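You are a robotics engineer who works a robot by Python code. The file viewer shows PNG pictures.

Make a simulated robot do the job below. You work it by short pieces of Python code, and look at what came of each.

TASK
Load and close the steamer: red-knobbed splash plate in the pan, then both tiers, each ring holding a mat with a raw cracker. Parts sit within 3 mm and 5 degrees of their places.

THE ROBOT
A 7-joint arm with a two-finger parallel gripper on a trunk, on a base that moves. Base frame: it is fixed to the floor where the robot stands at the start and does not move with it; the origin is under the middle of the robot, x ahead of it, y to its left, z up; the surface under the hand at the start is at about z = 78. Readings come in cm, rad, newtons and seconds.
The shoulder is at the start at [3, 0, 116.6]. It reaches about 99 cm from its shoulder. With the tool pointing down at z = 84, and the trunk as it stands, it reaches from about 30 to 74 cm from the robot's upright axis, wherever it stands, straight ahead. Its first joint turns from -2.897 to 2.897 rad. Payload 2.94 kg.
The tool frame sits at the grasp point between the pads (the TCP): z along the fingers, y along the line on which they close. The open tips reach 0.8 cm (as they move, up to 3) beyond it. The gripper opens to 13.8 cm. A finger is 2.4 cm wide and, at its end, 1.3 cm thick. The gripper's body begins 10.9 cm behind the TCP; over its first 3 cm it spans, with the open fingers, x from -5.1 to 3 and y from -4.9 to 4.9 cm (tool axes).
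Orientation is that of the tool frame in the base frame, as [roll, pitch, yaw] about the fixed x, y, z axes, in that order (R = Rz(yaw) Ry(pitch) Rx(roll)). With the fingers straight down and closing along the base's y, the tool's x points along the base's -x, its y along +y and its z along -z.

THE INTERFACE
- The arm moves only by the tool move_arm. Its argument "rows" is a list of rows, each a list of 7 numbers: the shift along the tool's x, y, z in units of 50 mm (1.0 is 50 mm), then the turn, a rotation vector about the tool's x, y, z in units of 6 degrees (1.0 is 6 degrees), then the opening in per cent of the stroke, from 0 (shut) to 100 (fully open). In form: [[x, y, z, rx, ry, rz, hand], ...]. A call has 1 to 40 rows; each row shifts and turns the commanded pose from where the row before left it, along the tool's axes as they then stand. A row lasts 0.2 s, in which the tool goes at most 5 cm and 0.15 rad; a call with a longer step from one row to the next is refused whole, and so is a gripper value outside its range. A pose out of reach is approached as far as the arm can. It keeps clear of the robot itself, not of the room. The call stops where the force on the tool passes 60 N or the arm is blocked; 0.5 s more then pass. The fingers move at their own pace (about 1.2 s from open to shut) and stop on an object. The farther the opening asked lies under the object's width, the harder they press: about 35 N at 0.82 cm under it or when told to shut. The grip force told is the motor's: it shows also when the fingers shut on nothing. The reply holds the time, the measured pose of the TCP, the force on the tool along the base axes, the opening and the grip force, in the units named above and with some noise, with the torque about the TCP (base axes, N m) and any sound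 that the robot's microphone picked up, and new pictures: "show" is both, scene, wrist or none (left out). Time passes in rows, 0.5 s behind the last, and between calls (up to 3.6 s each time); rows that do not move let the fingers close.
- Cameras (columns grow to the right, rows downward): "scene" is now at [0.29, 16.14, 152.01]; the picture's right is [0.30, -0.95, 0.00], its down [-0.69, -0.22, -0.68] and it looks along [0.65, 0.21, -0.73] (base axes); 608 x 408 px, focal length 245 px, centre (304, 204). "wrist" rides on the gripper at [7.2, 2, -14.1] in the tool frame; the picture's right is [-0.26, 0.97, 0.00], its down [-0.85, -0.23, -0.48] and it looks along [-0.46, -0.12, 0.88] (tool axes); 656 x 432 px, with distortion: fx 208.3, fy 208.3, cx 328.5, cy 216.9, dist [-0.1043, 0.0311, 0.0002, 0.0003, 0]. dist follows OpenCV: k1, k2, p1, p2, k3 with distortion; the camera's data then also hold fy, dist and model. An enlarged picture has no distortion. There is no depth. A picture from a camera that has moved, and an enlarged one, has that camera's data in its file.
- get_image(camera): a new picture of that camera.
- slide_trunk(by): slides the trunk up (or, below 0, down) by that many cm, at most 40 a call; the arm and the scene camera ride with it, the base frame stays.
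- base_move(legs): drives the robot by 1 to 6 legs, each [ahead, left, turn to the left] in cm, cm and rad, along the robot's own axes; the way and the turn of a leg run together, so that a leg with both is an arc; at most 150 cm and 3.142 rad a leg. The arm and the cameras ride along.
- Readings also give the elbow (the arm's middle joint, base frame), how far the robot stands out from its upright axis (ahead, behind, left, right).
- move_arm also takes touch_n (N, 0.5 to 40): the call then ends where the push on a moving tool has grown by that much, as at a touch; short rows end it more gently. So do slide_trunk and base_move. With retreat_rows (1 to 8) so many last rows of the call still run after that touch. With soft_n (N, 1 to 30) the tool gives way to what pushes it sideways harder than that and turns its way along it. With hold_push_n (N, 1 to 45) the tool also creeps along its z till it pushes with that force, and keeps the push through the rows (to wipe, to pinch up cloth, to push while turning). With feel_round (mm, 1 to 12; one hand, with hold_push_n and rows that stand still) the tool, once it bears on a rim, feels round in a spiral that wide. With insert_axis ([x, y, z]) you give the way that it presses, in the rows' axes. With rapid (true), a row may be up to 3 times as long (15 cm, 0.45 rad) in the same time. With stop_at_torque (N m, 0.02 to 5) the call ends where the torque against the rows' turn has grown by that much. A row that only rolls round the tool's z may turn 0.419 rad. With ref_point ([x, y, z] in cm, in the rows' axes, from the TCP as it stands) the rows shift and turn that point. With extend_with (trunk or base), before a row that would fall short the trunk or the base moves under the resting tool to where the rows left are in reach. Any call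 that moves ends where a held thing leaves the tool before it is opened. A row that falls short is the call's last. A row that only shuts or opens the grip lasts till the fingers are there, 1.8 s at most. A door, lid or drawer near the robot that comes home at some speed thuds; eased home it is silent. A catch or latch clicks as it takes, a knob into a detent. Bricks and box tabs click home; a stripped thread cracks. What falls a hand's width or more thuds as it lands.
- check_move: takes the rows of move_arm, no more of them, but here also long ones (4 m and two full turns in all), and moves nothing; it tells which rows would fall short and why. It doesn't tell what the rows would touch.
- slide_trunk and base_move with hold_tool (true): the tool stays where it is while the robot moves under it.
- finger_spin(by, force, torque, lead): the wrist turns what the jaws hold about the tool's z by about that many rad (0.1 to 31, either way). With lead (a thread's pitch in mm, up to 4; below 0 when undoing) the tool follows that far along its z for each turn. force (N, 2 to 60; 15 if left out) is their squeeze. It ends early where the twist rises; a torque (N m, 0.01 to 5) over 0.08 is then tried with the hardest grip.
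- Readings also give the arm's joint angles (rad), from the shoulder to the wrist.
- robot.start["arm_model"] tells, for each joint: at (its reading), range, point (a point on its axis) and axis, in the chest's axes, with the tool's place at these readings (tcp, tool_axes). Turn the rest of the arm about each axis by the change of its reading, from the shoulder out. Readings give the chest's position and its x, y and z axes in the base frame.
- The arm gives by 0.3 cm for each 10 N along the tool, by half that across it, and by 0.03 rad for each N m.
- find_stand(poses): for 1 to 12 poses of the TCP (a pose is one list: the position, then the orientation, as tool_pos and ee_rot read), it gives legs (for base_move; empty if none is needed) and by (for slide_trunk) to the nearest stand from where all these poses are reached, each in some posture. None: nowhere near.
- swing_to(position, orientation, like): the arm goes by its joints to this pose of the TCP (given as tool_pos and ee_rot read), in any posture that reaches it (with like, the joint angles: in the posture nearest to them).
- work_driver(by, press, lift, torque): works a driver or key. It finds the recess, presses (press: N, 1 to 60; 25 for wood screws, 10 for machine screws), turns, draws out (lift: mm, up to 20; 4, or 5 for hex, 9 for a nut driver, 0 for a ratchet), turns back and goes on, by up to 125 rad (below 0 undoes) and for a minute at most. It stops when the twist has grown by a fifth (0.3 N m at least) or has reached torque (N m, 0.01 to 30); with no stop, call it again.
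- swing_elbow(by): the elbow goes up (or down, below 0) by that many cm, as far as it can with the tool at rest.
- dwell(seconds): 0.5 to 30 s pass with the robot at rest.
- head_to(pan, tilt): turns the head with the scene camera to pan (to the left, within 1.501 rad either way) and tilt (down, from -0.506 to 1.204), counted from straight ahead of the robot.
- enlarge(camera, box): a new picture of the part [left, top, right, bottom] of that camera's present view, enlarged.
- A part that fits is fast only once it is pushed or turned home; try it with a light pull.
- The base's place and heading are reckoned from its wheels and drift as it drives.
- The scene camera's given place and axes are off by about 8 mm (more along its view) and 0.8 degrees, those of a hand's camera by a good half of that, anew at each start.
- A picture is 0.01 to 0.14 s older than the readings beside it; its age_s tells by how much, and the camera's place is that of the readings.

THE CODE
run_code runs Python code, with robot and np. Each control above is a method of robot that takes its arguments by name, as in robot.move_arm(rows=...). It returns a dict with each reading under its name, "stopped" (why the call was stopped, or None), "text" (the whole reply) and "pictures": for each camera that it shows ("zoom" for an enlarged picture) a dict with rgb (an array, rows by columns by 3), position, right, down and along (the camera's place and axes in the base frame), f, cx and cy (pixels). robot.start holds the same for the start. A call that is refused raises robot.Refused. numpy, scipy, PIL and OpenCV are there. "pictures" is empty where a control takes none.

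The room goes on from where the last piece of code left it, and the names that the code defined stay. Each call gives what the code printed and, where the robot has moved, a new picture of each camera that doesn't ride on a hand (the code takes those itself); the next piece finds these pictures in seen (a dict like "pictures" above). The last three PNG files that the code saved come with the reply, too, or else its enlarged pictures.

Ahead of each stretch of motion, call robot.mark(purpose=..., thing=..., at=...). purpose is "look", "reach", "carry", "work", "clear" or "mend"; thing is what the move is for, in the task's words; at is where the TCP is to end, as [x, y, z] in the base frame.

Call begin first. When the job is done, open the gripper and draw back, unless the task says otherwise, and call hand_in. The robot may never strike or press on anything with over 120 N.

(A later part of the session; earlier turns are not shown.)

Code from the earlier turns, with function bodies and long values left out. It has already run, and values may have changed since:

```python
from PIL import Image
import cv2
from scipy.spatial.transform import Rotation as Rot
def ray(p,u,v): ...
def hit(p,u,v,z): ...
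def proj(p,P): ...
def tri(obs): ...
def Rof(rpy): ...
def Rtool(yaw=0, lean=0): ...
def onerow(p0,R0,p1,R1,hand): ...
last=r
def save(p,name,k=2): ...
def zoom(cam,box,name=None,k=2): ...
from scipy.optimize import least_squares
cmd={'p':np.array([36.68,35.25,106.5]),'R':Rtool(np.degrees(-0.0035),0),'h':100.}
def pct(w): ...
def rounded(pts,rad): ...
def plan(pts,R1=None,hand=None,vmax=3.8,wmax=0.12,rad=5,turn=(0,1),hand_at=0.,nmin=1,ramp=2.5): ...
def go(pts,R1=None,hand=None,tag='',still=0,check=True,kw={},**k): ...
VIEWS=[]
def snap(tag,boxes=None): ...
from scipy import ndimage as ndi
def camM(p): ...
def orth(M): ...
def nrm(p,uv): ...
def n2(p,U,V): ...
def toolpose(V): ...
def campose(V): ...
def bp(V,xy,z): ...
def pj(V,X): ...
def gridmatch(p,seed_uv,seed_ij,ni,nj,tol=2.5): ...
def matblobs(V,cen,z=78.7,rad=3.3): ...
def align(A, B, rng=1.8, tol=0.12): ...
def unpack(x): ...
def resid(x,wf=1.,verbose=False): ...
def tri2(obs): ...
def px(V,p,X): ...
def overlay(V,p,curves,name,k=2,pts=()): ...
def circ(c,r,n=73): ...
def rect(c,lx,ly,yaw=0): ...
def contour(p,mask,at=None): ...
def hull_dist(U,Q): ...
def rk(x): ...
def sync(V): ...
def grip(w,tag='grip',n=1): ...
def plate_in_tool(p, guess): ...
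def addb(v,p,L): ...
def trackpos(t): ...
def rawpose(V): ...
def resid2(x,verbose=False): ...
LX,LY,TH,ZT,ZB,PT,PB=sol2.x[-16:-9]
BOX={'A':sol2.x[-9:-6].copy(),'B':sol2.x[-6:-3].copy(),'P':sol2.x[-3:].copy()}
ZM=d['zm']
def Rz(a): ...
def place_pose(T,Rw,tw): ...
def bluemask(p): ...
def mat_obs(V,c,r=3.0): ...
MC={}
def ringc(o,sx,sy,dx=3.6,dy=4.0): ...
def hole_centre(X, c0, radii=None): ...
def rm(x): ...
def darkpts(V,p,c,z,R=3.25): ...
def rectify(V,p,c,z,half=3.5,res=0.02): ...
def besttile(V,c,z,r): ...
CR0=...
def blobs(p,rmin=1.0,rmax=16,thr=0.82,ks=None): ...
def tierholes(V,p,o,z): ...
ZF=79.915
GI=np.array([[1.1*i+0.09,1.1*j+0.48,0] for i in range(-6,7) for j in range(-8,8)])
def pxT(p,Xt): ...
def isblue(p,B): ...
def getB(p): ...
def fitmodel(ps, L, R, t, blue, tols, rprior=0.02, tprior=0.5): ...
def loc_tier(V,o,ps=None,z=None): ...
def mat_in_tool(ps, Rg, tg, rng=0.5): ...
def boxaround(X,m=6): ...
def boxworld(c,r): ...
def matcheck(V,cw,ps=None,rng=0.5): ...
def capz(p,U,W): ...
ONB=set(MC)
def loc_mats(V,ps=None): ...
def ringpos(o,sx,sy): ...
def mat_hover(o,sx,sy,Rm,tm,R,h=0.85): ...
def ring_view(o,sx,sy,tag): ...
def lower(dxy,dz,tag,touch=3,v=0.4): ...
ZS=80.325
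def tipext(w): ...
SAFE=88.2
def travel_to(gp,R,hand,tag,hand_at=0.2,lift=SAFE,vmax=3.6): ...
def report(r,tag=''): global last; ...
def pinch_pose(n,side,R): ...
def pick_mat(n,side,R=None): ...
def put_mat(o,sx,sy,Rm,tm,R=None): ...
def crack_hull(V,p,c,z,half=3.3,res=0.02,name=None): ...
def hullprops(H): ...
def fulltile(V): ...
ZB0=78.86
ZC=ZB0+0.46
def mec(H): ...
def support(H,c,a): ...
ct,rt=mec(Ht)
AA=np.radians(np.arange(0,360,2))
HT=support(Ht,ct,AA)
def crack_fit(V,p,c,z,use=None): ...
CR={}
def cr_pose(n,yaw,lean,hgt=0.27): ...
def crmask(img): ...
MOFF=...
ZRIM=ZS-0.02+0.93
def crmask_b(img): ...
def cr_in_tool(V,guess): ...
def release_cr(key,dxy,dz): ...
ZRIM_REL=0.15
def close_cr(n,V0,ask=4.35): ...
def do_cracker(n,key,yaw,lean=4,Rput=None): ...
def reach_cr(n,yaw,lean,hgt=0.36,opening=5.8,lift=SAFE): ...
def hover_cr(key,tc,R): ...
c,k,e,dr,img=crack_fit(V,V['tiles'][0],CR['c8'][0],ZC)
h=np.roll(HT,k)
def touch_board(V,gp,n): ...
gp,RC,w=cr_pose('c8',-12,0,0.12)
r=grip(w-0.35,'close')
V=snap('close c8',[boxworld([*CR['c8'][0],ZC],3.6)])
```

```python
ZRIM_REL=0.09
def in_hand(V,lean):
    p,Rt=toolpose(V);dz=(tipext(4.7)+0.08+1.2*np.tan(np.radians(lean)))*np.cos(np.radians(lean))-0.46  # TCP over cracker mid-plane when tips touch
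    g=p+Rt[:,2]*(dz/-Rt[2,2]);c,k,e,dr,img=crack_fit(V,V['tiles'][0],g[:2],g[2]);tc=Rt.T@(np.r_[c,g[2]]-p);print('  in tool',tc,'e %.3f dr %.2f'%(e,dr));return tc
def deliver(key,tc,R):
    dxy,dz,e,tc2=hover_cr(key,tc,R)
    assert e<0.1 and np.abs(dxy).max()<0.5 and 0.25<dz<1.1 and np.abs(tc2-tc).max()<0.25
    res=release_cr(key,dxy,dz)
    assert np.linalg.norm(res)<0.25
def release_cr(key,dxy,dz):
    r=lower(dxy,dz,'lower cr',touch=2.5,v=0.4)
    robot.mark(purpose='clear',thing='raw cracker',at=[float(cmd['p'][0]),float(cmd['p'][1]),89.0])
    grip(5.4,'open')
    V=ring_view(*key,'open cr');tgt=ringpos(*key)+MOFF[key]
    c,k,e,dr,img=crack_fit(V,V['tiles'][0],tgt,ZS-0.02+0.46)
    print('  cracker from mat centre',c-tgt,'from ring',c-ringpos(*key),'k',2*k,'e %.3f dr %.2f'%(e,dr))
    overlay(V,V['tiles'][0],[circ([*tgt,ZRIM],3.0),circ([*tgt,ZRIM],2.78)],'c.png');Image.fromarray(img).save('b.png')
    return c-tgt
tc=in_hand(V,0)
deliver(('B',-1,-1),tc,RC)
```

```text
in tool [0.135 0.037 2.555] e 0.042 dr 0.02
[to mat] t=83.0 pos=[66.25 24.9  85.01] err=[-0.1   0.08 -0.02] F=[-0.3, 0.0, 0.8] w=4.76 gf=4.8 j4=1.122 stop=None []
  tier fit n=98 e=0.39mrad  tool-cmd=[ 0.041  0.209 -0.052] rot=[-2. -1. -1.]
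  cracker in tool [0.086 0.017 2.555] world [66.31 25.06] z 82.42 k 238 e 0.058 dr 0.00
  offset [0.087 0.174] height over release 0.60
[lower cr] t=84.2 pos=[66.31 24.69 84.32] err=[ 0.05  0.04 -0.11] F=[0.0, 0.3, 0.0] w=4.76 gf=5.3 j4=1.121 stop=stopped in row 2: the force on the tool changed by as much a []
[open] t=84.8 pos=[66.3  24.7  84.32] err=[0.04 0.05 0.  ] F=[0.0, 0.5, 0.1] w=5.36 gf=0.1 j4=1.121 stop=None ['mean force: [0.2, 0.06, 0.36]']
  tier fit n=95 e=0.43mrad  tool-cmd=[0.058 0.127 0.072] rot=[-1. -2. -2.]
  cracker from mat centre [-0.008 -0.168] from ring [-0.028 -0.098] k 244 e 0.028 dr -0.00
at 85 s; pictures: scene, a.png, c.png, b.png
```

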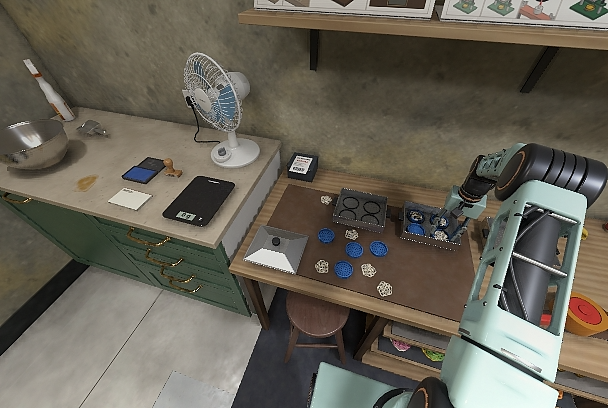

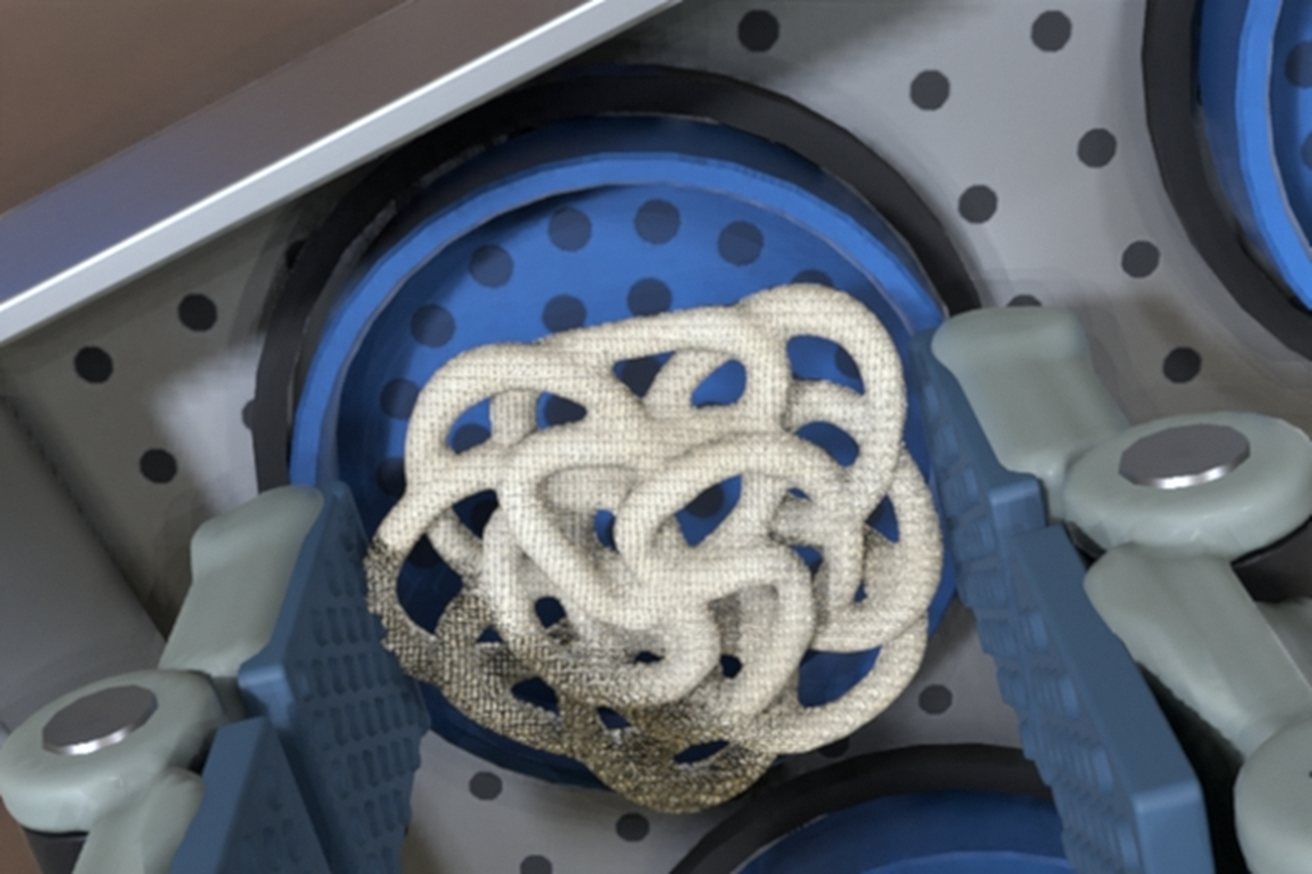

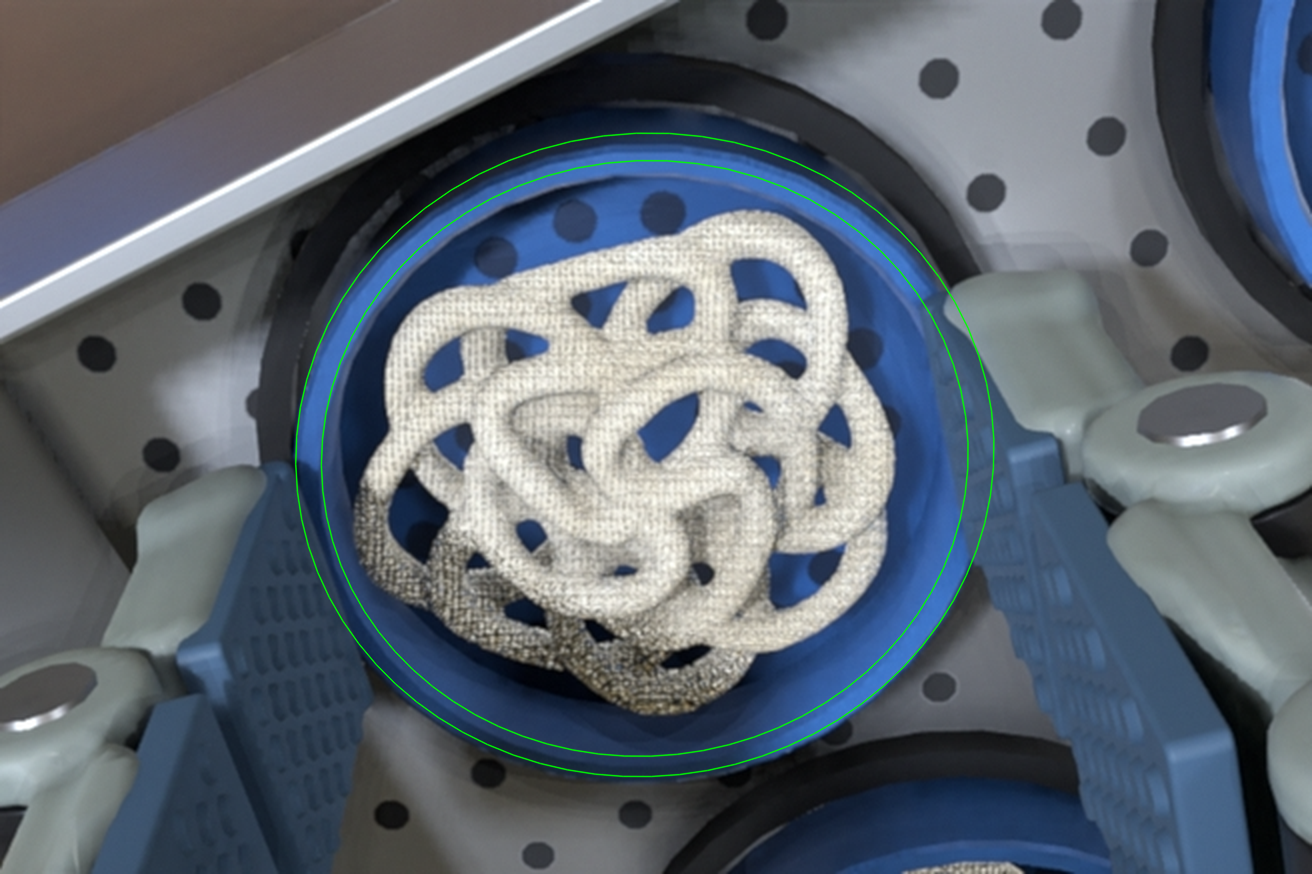

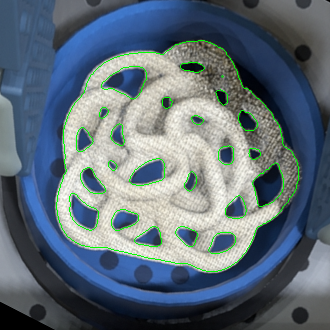

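```python
Ht,img,m=crack_hull(VIEWS[1],besttile(VIEWS[1],CR0['c3'],79.2,2.7),CR0['c3'],ZC)
ys,xs=np.nonzero(m);cm=np.array([CR0['c3'][0]+3.3-ys.mean()*.02,CR0['c3'][1]+3.3-xs.mean()*.02])
ys,xs=np.nonzero(ndi.binary_fill_holes(m));cf=np.array([CR0['c3'][0]+3.3-ys.mean()*.02,CR0['c3'][1]+3.3-xs.mean()*.02])
print('mec',ct,'hull centroid',hullprops(Ht)[0]-ct,'strand centroid',cm-ct,'filled',cf-ct)
bb=np.array([[(support(Ht,ct,np.array([a]))-support(Ht,ct,np.array([a+np.pi])))[0]/2 for a in(b,b+np.pi/2)] for b in np.radians(np.arange(0,90,10))]);print('bbox offsets',np.linalg.norm(bb,axis=1))
Image.fromarray(cv2.resize(img,None,fx=3,fy=3,interpolation=cv2.INTER_CUBIC)).save('a.png')
```

```text
mec [42.628 63.09 ] hull centroid [-0.055  0.095] strand centroid [-0.05   0.085] filled [-0.054  0.095]
bbox offsets [0.143 0.278 0.274 0.152 0.047 0.11  0.188 0.154 0.08 ]
at 85 s; pictures: a.png
```

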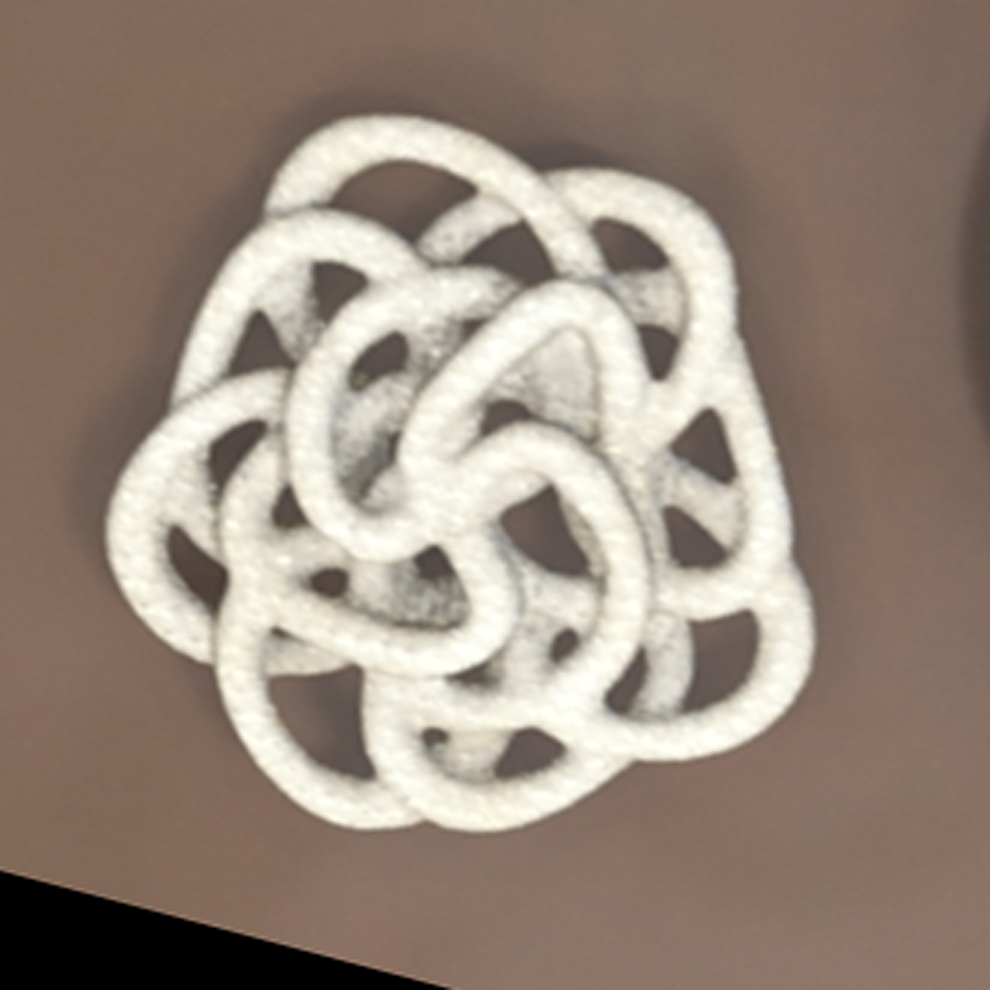

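```python
dct=0.6*np.array([-0.054,0.093]);HT=support(Ht,ct+dct,AA)
for n in CR:
    c,k=CR[n];CR[n]=(c+(Rz(np.radians(2*k))@np.r_[dct,0])[:2],k)
ZRIM_REL=0.17
def pick_cr(n,yaw,lean=0,lift=SAFE,opening=5.7):
    gp,R,w=cr_pose(n,yaw,lean,0.08+1.2*np.sin(np.radians(lean)))
    robot.mark(purpose='reach',thing='raw cracker',at=[float(x) for x in gp])
    r=travel_to(gp+[0,0,0.75],R,pct(opening),'to '+n,hand_at=0.22,lift=lift);assert not r['stopped']
    V=snap('pre '+n,[boxworld([*CR[n][0],ZC],3.6)]+[boxworld([*MC[m],ZM],2.6) for m in sorted(ONB) if np.linalg.norm(MC[m]-CR[n][0])<22])
    if len(V['tiles'])>1:
        nn,e=loc_mats(V,V['tiles'][1:])
        if nn<25: V.pop('fit')
    r=touch_board(V,gp,n);print('  tip over board %.2f'%(r['tool_pos'][2]+R[2,2]*tipext(opening)-ZB0))
    z0=r['tool_pos'][2];r=grip(w-0.36,'close')
    V=snap('close '+n,[boxworld([*CR[n][0],ZC],3.6)]);save(V['tiles'][0],'a.png')
    assert 2<r['grasp_force']<11 and r['width']>4.3
    return in_hand(V,lean),R
tc,RC=pick_cr('c5',2)
deliver(('B',-1,1),tc,RC)
```

```text
[to c5] t=88.0 pos=[40.61 42.72 82.67] err=[-0.14  0.1   0.04] F=[-0.8, 0.4, 0.0] w=5.66 gf=0.1 j4=2.255 stop=None []
  mats fit n=78 e=0.22  tool-cmd=[-0.027  0.076  0.032] rot=[ 2. -1. -3.]
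  cracker moved [-0.009  0.019] e 0.031 move [ 0.019 -0.057 -0.782]
[touch] t=89.5 pos=[40.65 42.53 81.94] err=[-0.12 -0.03  0.3 ] F=[-0.1, -0.8, -0.2] w=5.66 gf=0.1 j4=2.248 stop=stopped in row 4: the force on the tool changed by as much a []
  tip over board 0.19
[close] t=90.0 pos=[40.64 42.52 81.98] err=[-0.13 -0.04  0.04] F=[-0.2, 1.0, 1.2] w=4.56 gf=4.7 j4=2.25 stop=None ['mean force: [-0.09, -0.12, 0.85]']
  in tool [0.017 0.034 2.555] e 0.031 dr -0.01
[to mat] t=93.2 pos=[66.29 33.32 84.97] err=[-0.08 -0.1  -0.14] F=[-0.1, -1.2, -0.4] w=4.56 gf=5.8 j4=1.218 stop=None []
  tier fit n=94 e=0.26mrad  tool-cmd=[ 0.03  -0.003 -0.152] rot=[ 1. -3. -3.]
  cracker in tool [-0.061 -0.02   2.556] world [66.465 33.404] z 82.40 k 148 e 0.068 dr 0.01
  offset [ 0.117 -0.052] height over release 0.50
[lower cr] t=94.0 pos=[66.18 33.44 84.41] err=[-0.07 -0.04 -0.2 ] F=[-0.3, 1.0, 0.4] w=4.56 gf=6.3 j4=1.222 stop=None []
[open] t=94.5 pos=[66.19 33.42 84.41] err=[-0.06 -0.06 -0.2 ] F=[-0.5, -0.4, -0.3] w=5.39 gf=0.2 j4=1.222 stop=None ['mean force: [0.23, 0.35, -0.13]']
  tier fit n=97 e=0.32mrad  tool-cmd=[ 0.039  0.011 -0.138] rot=[ 1. -3. -3.]
  cracker from mat centre [-0.05   0.032] from ring [-0.01   0.042] k 150 e 0.037 dr -0.04
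at 95 s; pictures: scene, a.png, c.png, b.png
```

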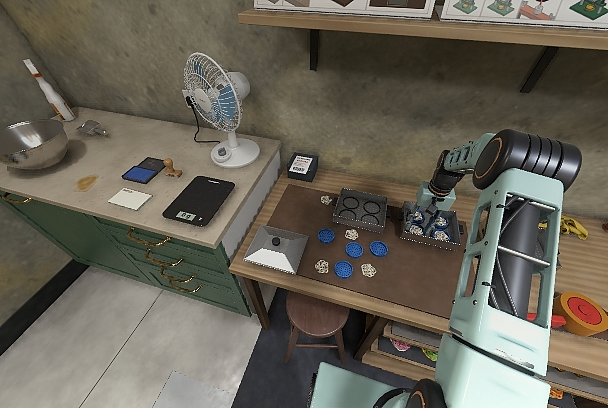

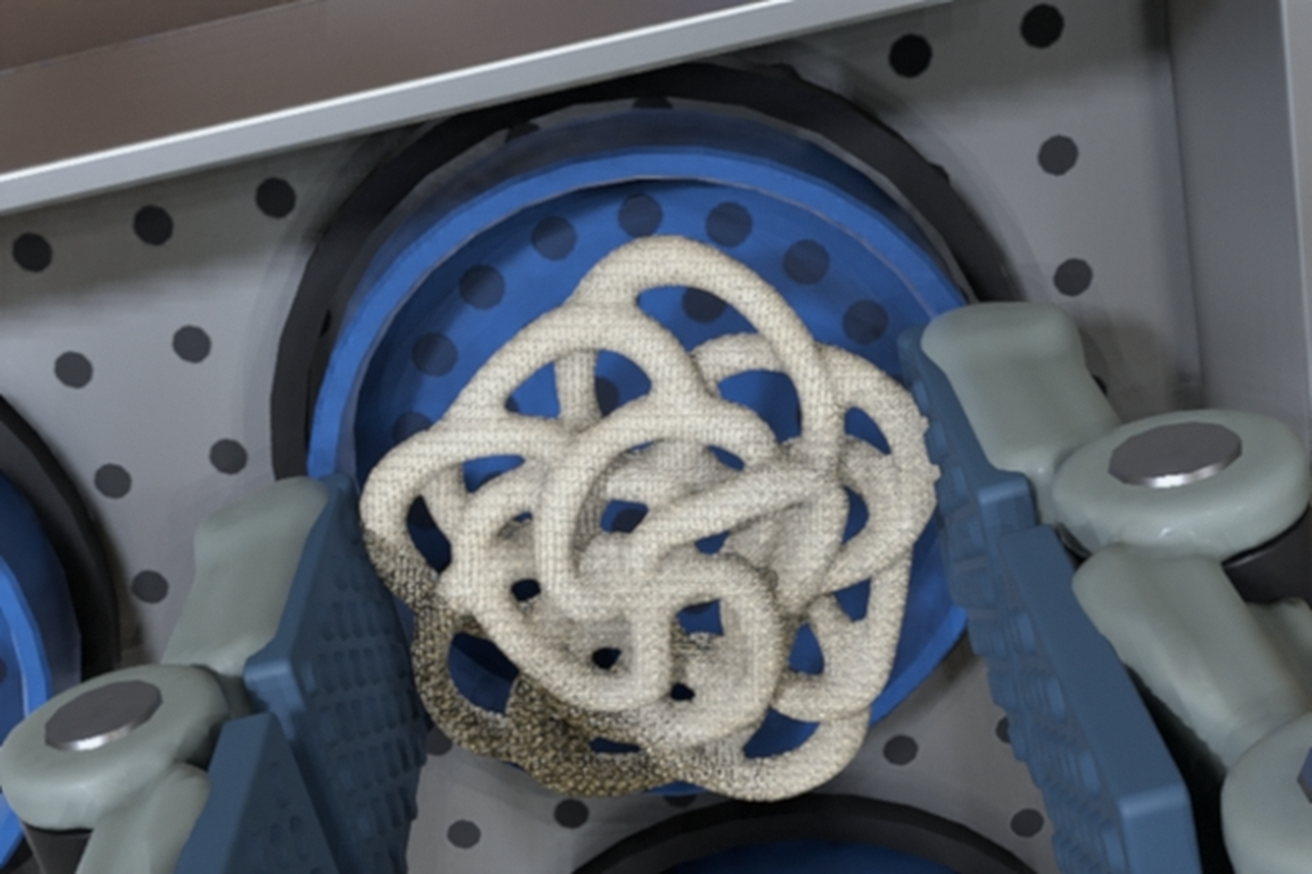

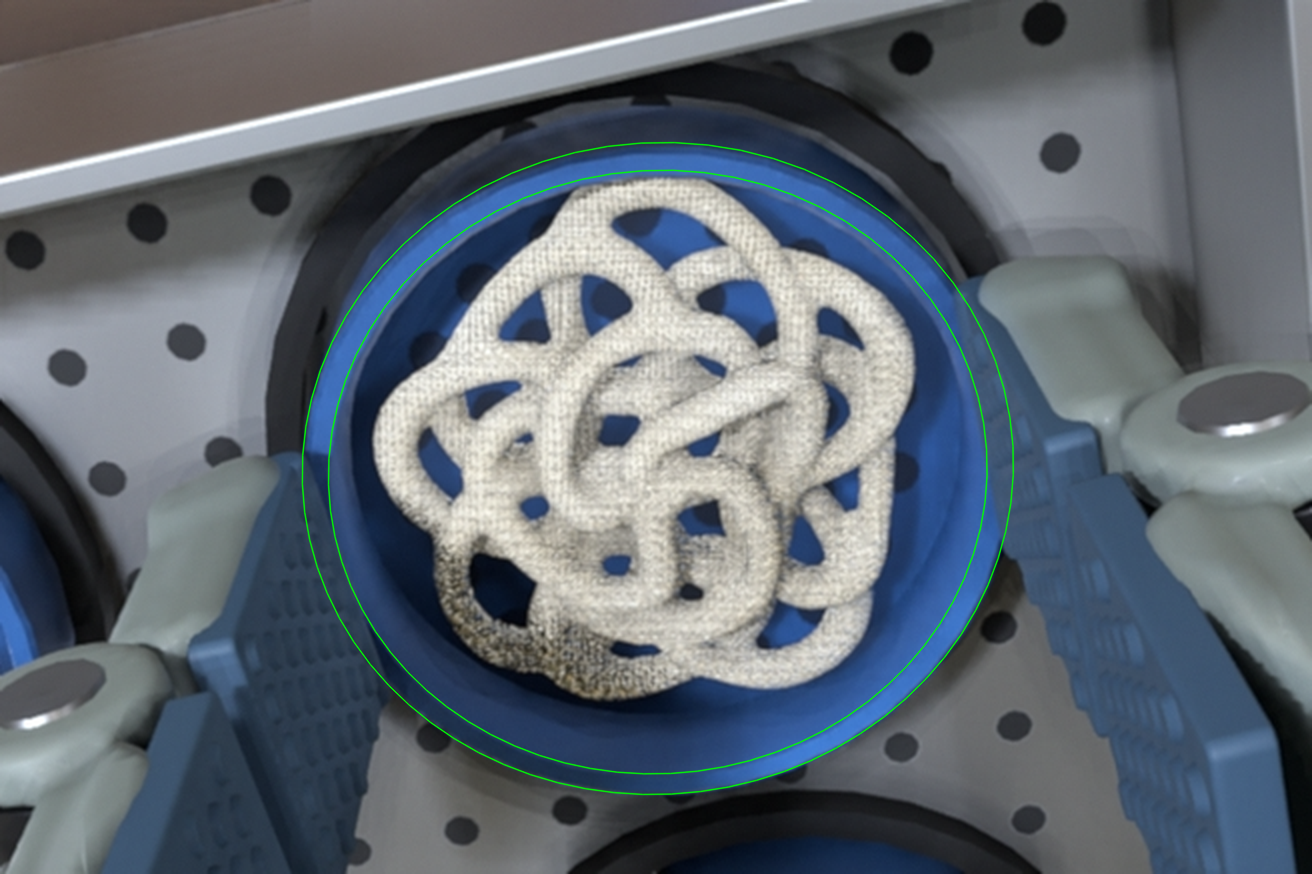

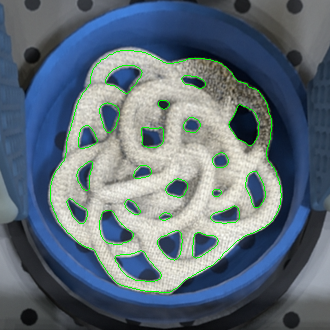

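```python
def tier_grip_pose(o,lean=-6,depth=2.55):
    b=BOX[o+'g'];R=Rtool(90+np.degrees(b[2]),lean)
    mid=np.r_[b[:2]+(Rz(b[2])@[-(LX/2-TH/2),0,0])[:2],ZT-depth/2]
    tip=mid+R[:,2]*(depth/2/-R[2,2]);return tip-R[:,2]*tipext(0.25),R
gp,RT=tier_grip_pose('B');print(gp)
robot.mark(purpose='reach',thing='tier',at=[float(x) for x in gp])
p0=cmd['p']
r=go([np.r_[p0[:2],89.3],np.r_[gp[:2]+[0,0.5],89.3],gp],RT,pct(1.5),tag='to tier B',turn=(0.16,0.76),hand_at=0.2,rad=2,wmax=0.14)
def tier_view(o,tag,z=None,b=None):
    b=BOX[o+'g'] if b is None else b;z=ZF if z is None else z
    cs=[b[:2]+(Rz(b[2])@[sx*3.7,sy*4.3,0])[:2] for sx in(-1,1) for sy in(-1,1)]
    return snap(tag,[boxworld([*c,z+0.7],4.2) for c in cs]+[boxaround((rect([b[0],b[1],z+3.6],LX+1,LY+1,b[2])-cmd['p'])@cmd['R'],2)])
V=tier_view('B','at tier B');loc_tier(V,'B',V['tiles'][:4]);save(V['full'],'a.png');save(V['tiles'][4],'b.png')
print('tool error',toolpose(V)[0]-gp)
```

```text
[62.173 29.347 83.705]
[to tier B] t=99.0 pos=[62.21 29.51 83.7 ] err=[ 0.04  0.16 -0.  ] F=[0.5, -0.7, 0.1] w=1.48 gf=0.0 j4=1.407 stop=None []
  tier fit n=97 e=0.26mrad  tool-cmd=[ 0.093  0.235 -0.047] rot=[ 2.  5. -3.]
tool error [ 0.093  0.235 -0.047]
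at 99 s; pictures: scene, a.png, b.png
```

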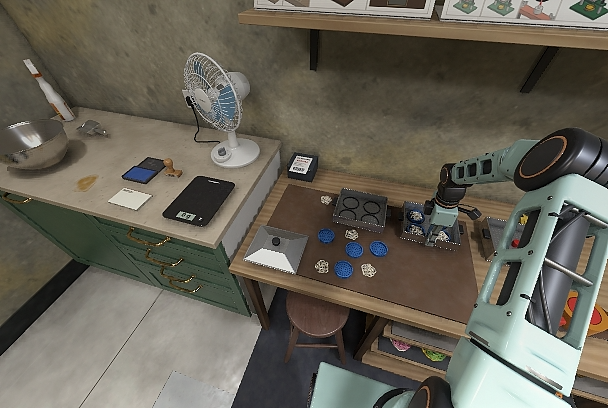

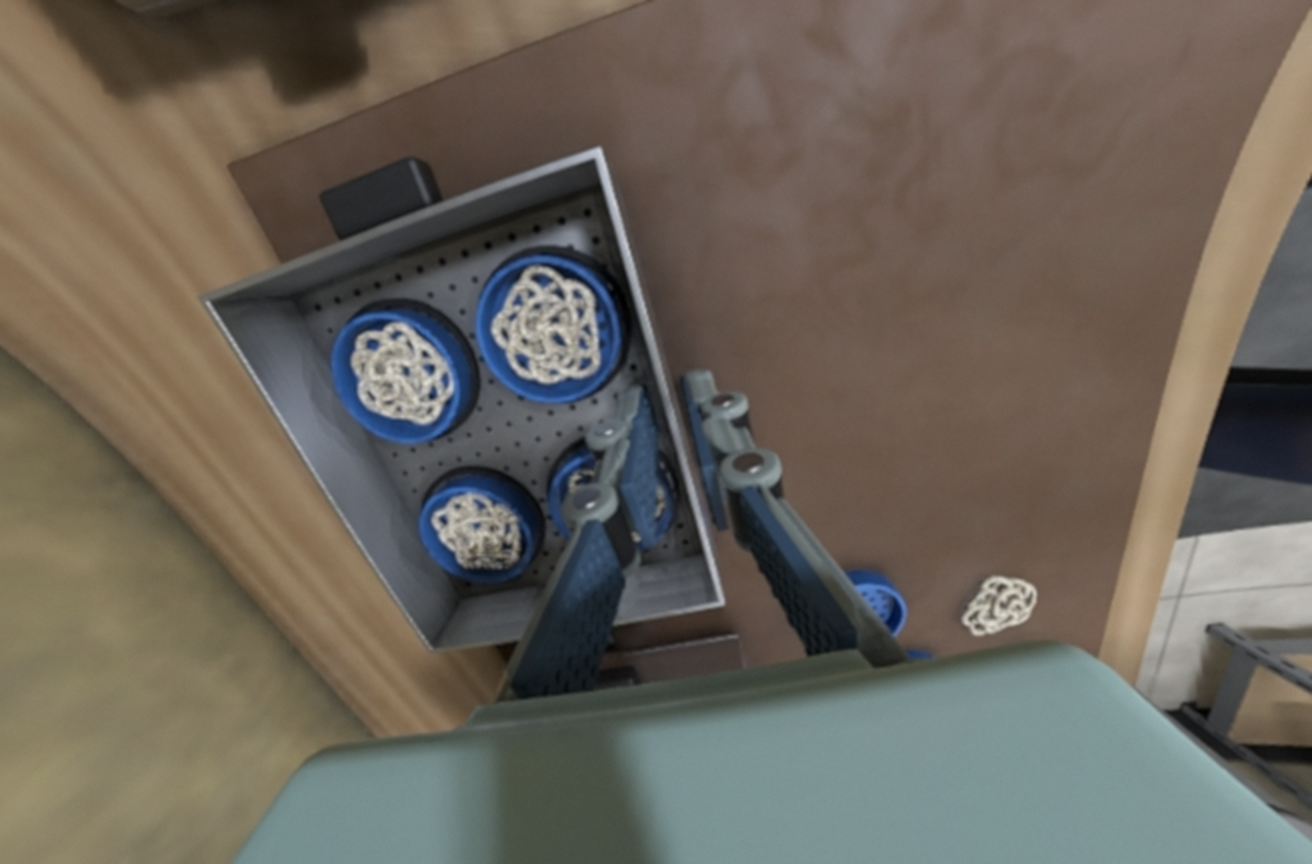

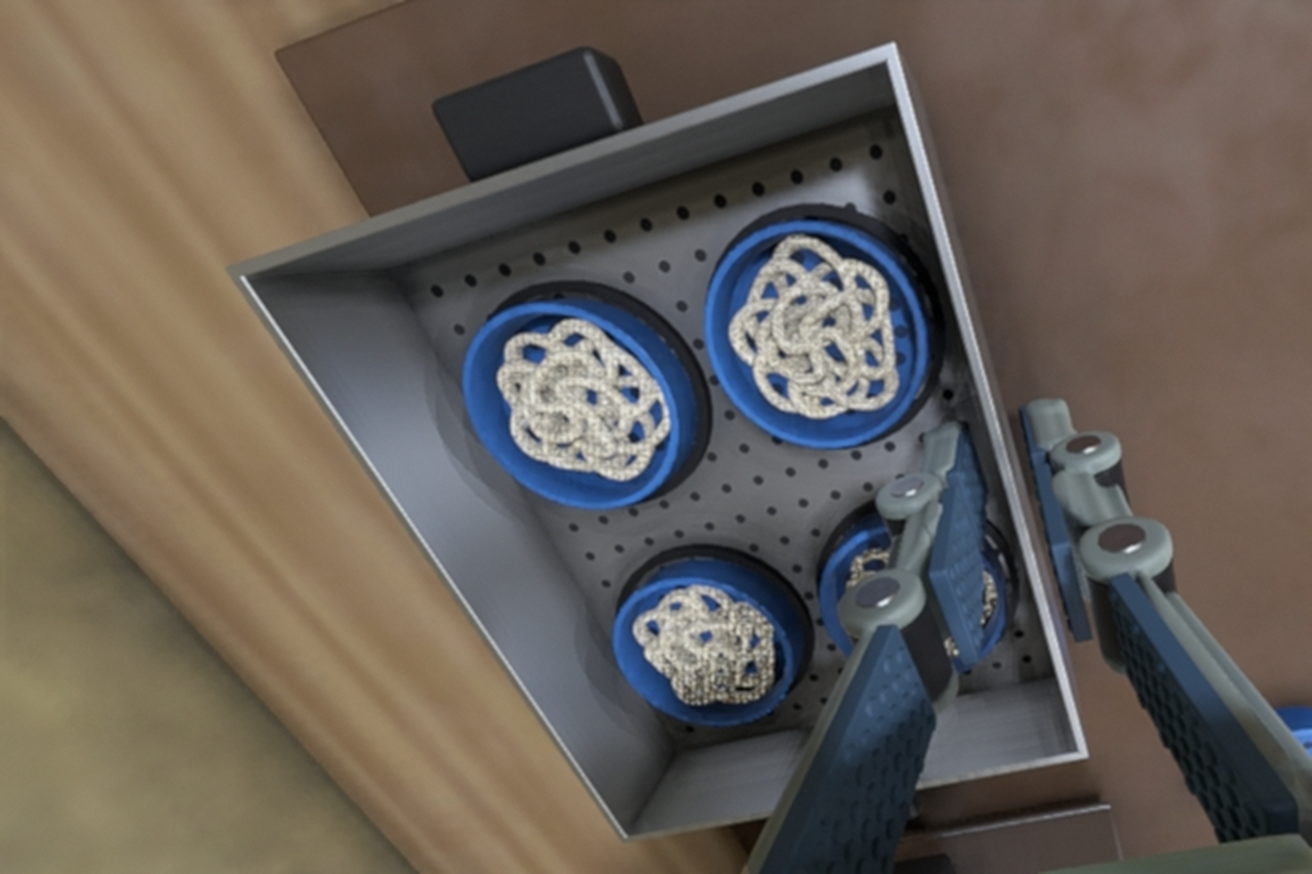

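```python
def check_load(V,centres,zf,tiles,name='a.png'):
    ims=[]
    for c0,p in zip(centres,tiles):
        try:
            Q=contour(p,bluemask(p),px(V,p,[*c0,zf+1.0])[0])[::3]
            f=lambda x:hull_dist(px(V,p,np.r_[circ([x[0],x[1],zf+1.35],3.0),circ([x[0],x[1],zf+0.4],3.0)]),Q)+0.5
            s=least_squares(f,c0,loss='cauchy');m=s.x
            c,k,e,dr,img=crack_fit(V,p,m,zf+0.385+0.46)
            print('  mat-ring',m-c0,'(px %.1f)'%np.median(np.abs(s.fun)),' cracker-mat',c-m,'|%.2f|'%np.linalg.norm(c-m),'cracker-ring |%.2f|'%np.linalg.norm(c-c0),'e %.3f dr %.2f'%(e,dr));ims.append(img)
        except Exception as ex: print('  fail',ex)
    if ims: Image.fromarray(np.hstack(ims)).save(name)
cs=[ringpos('B',sx,sy) for sx in(-1,1) for sy in(-1,1)]
check_load(V,cs,ZF,V['tiles'][:4])
t=V['tiles'][4];b=BOX['Bg']
f=lambda x:np.concatenate([pj(V,np.r_[b[:2]+(Rz(b[2]+x[2])@[x[0]+sx*x[4]/2,x[1]+sy*x[5]/2,0])[:2],x[3]])[0]-n2(t,U,W) for sx,sy,U,W in[(-1,-1,895,41),(1,-1,227,270),(1,1,624,841),(-1,1,1088,757)]]+[[(x[3]-ZT)*0.03]])
s=least_squares(f,[0,0,0,ZT,LX,LY]);print('rim in grid frame',s.x,s.fun*1000)
r=grip(0,'pinch')
V=tier_view('B','pinch tier B');loc_tier(V,'B',V['tiles'][:4])
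p,R=toolpose(V);TB=(R.T@Rz(b[2]),R.T@(np.r_[b[:2],ZF]-p));print(TB[1])
```

```text
mat-ring [0.041 0.005] (px 0.9)  cracker-mat [-0.021 -0.091] |0.09| cracker-ring |0.09| e 0.017 dr -0.04
  mat-ring [-0.112 -3.025] (px 0.0)  cracker-mat [ 2.39 -0.29] |2.41| cracker-ring |4.02| e 0.105 dr -1.47
  mat-ring [0.041 0.059] (px 0.9)  cracker-mat [-0.025 -0.059] |0.06| cracker-ring |0.02| e 0.055 dr -0.04
  mat-ring [0.009 0.088] (px 0.7)  cracker-mat [0.106 0.121] |0.16| cracker-ring |0.24| e 0.082 dr 0.00
rim in grid frame [-0.036 -0.041  0.001 83.548 15.942 18.883] [-0.672  1.579  0.062 -1.87  -0.491  2.465  1.417 -2.183  0.   ]
[pinch] t=99.8 pos=[62.19 29.51 83.66] err=[ 0.02  0.16 -0.04] F=[-0.9, 0.3, 0.0] w=0.26 gf=32.6 j4=1.407 stop=None ['mean force: [-0.2, -0.18, 0.2]']
  tier fit n=100 e=0.20mrad  tool-cmd=[-0.051  0.226 -0.08 ] rot=[ 2.  5. -1.]
[-0.012 -7.881  3.69 ]
at 100 s; pictures: scene, a.png
```

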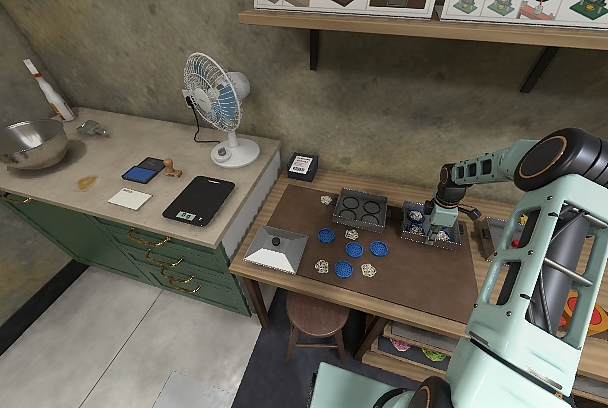

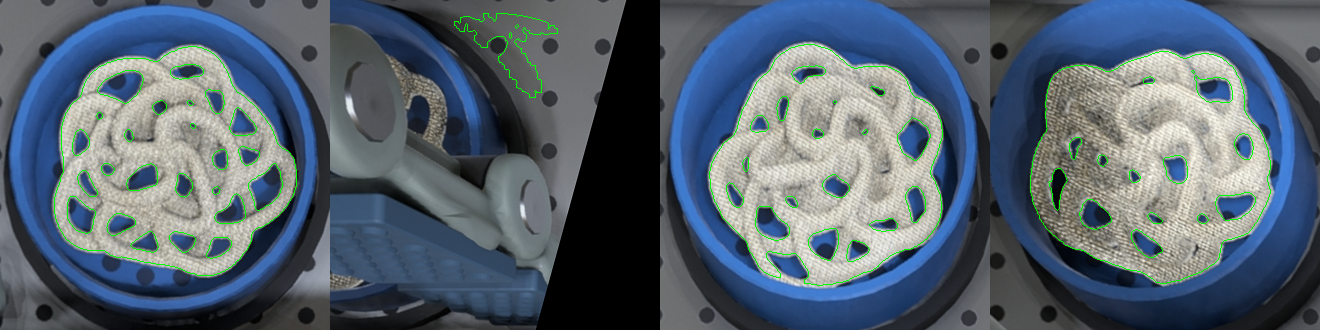

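```python
GOFF=np.array([-0.02,-0.03,0])
def tier_in_tool(T,tag):
    R,t=T;cs=[t+R@[sx*3.7,sy*4.3,0.7] for sx in(-1,1) for sy in(-1,1)]
    V=snap(tag,[boxaround(np.array([c+R@[4.2*np.cos(a),4.2*np.sin(a),0] for a in np.linspace(0,6.28,16)])) for c in cs])
    R2,t2,n,e=fitmodel(V['tiles'],GI,R,t,False,(0.4,0.2,0.06,0.03),rprior=0.05,tprior=0.5)
    print(f'  tier in tool n={n} e={e:.2f}',t2,'turn since (mrad, world)',np.round(1000*cmd['R']@Rot.from_matrix(R2@R.T).as_rotvec()));return V,(R2,t2)
PAN=np.array([69.85,-0.06,-0.015])
pp,RR=place_pose(TB,Rz(PAN[2]),[PAN[0]+0.02,PAN[1]+0.03,86.5]);print(pp)
robot.mark(purpose='carry',thing='tier',at=[float(pp[0]),float(pp[1]),float(pp[2]-2.45)])
p0=cmd['p']
r=go([p0+[0,0,8],np.r_[pp[:2],p0[2]+8],pp],RR,tag='carry tier',rad=2.5,vmax=2.4,ramp=3.5)
print(r['torque'])
V,TB2=tier_in_tool(TB,'hover tier B')
save(V['full'],'a.png')
SZ=zoom('scene',[465,190,575,285],'b.png')
```

```text
[62.014  0.464 90.21 ]
[carry tier] t=103.9 pos=[61.87  0.56 90.08] err=[-0.14  0.1  -0.13] F=[-0.2, -0.4, -3.6] w=0.26 gf=32.9 j4=0.768 stop=None []
[0.06, 0.32, 0.01]
  tier in tool n=99 e=0.23 [-0.012 -7.843  3.923] turn since (mrad, world) [ 0. 28. -3.]
at 104 s; pictures: scene, a.png, b.png
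```

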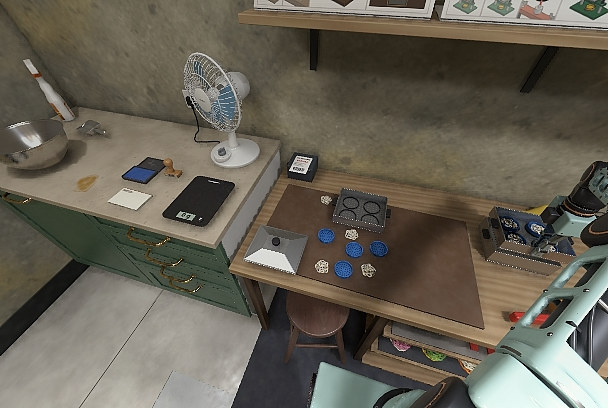

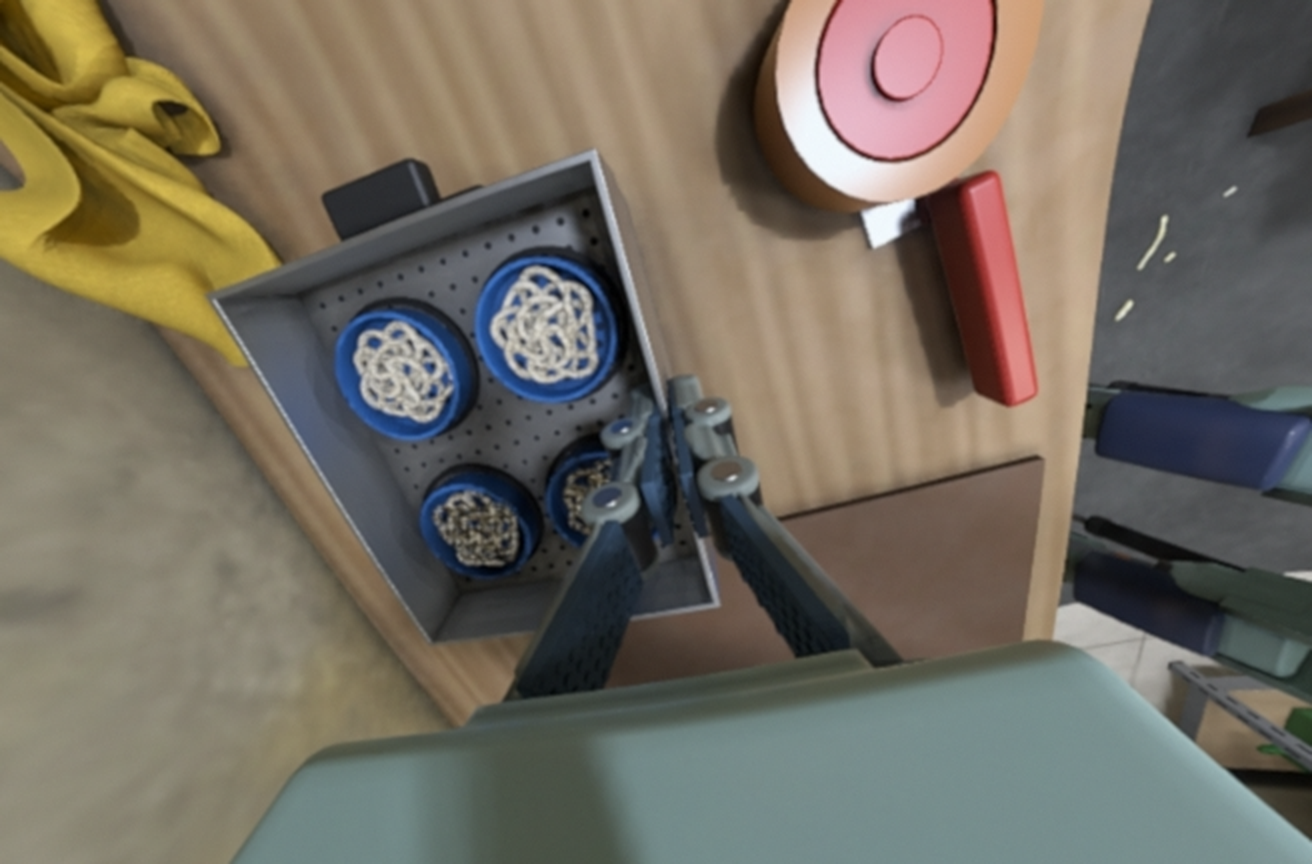

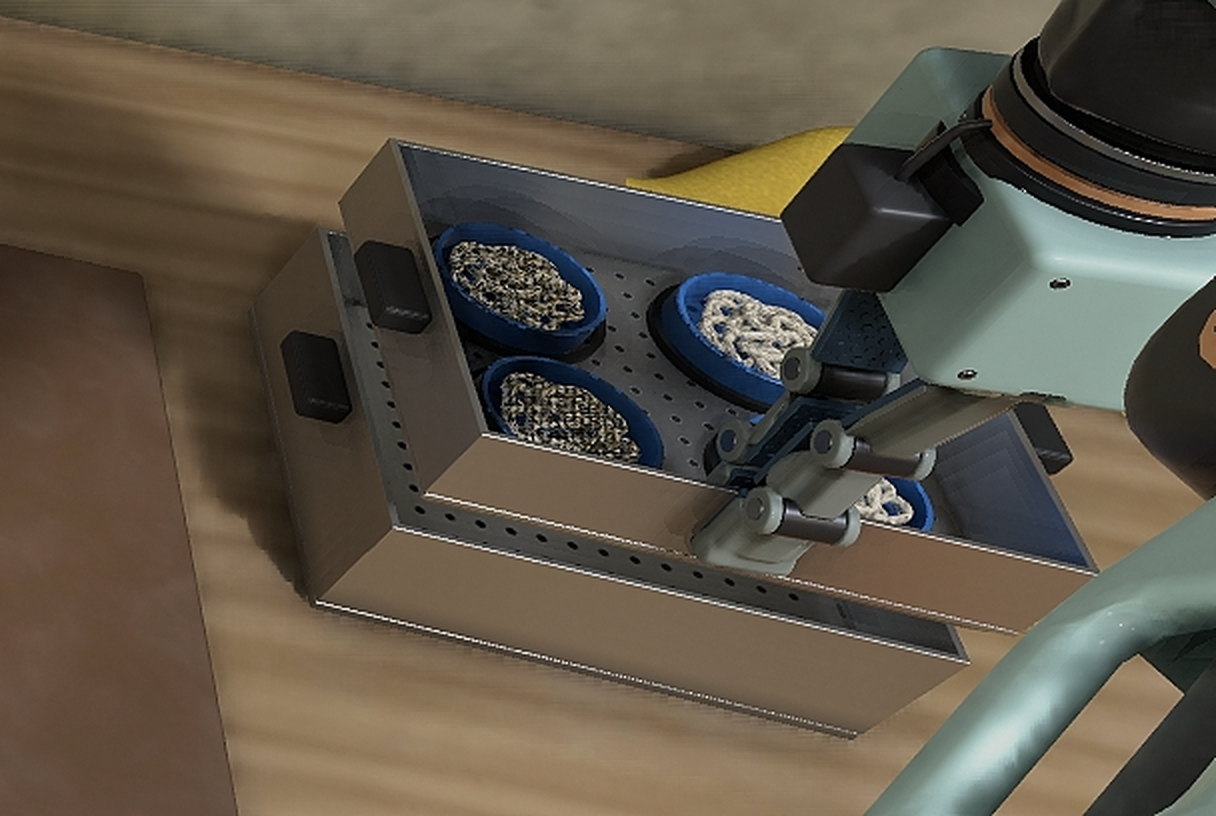

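```python
SZ2=zoom('scene',[480,230,545,275],'a.png')
WZ=zoom('wrist',[255,60,365,200],'b.png')
fl=zoom('wrist',[530,70,650,180],'c.png',1)
```

```text
at 104 s; pictures: a.png, b.png, c.png
```

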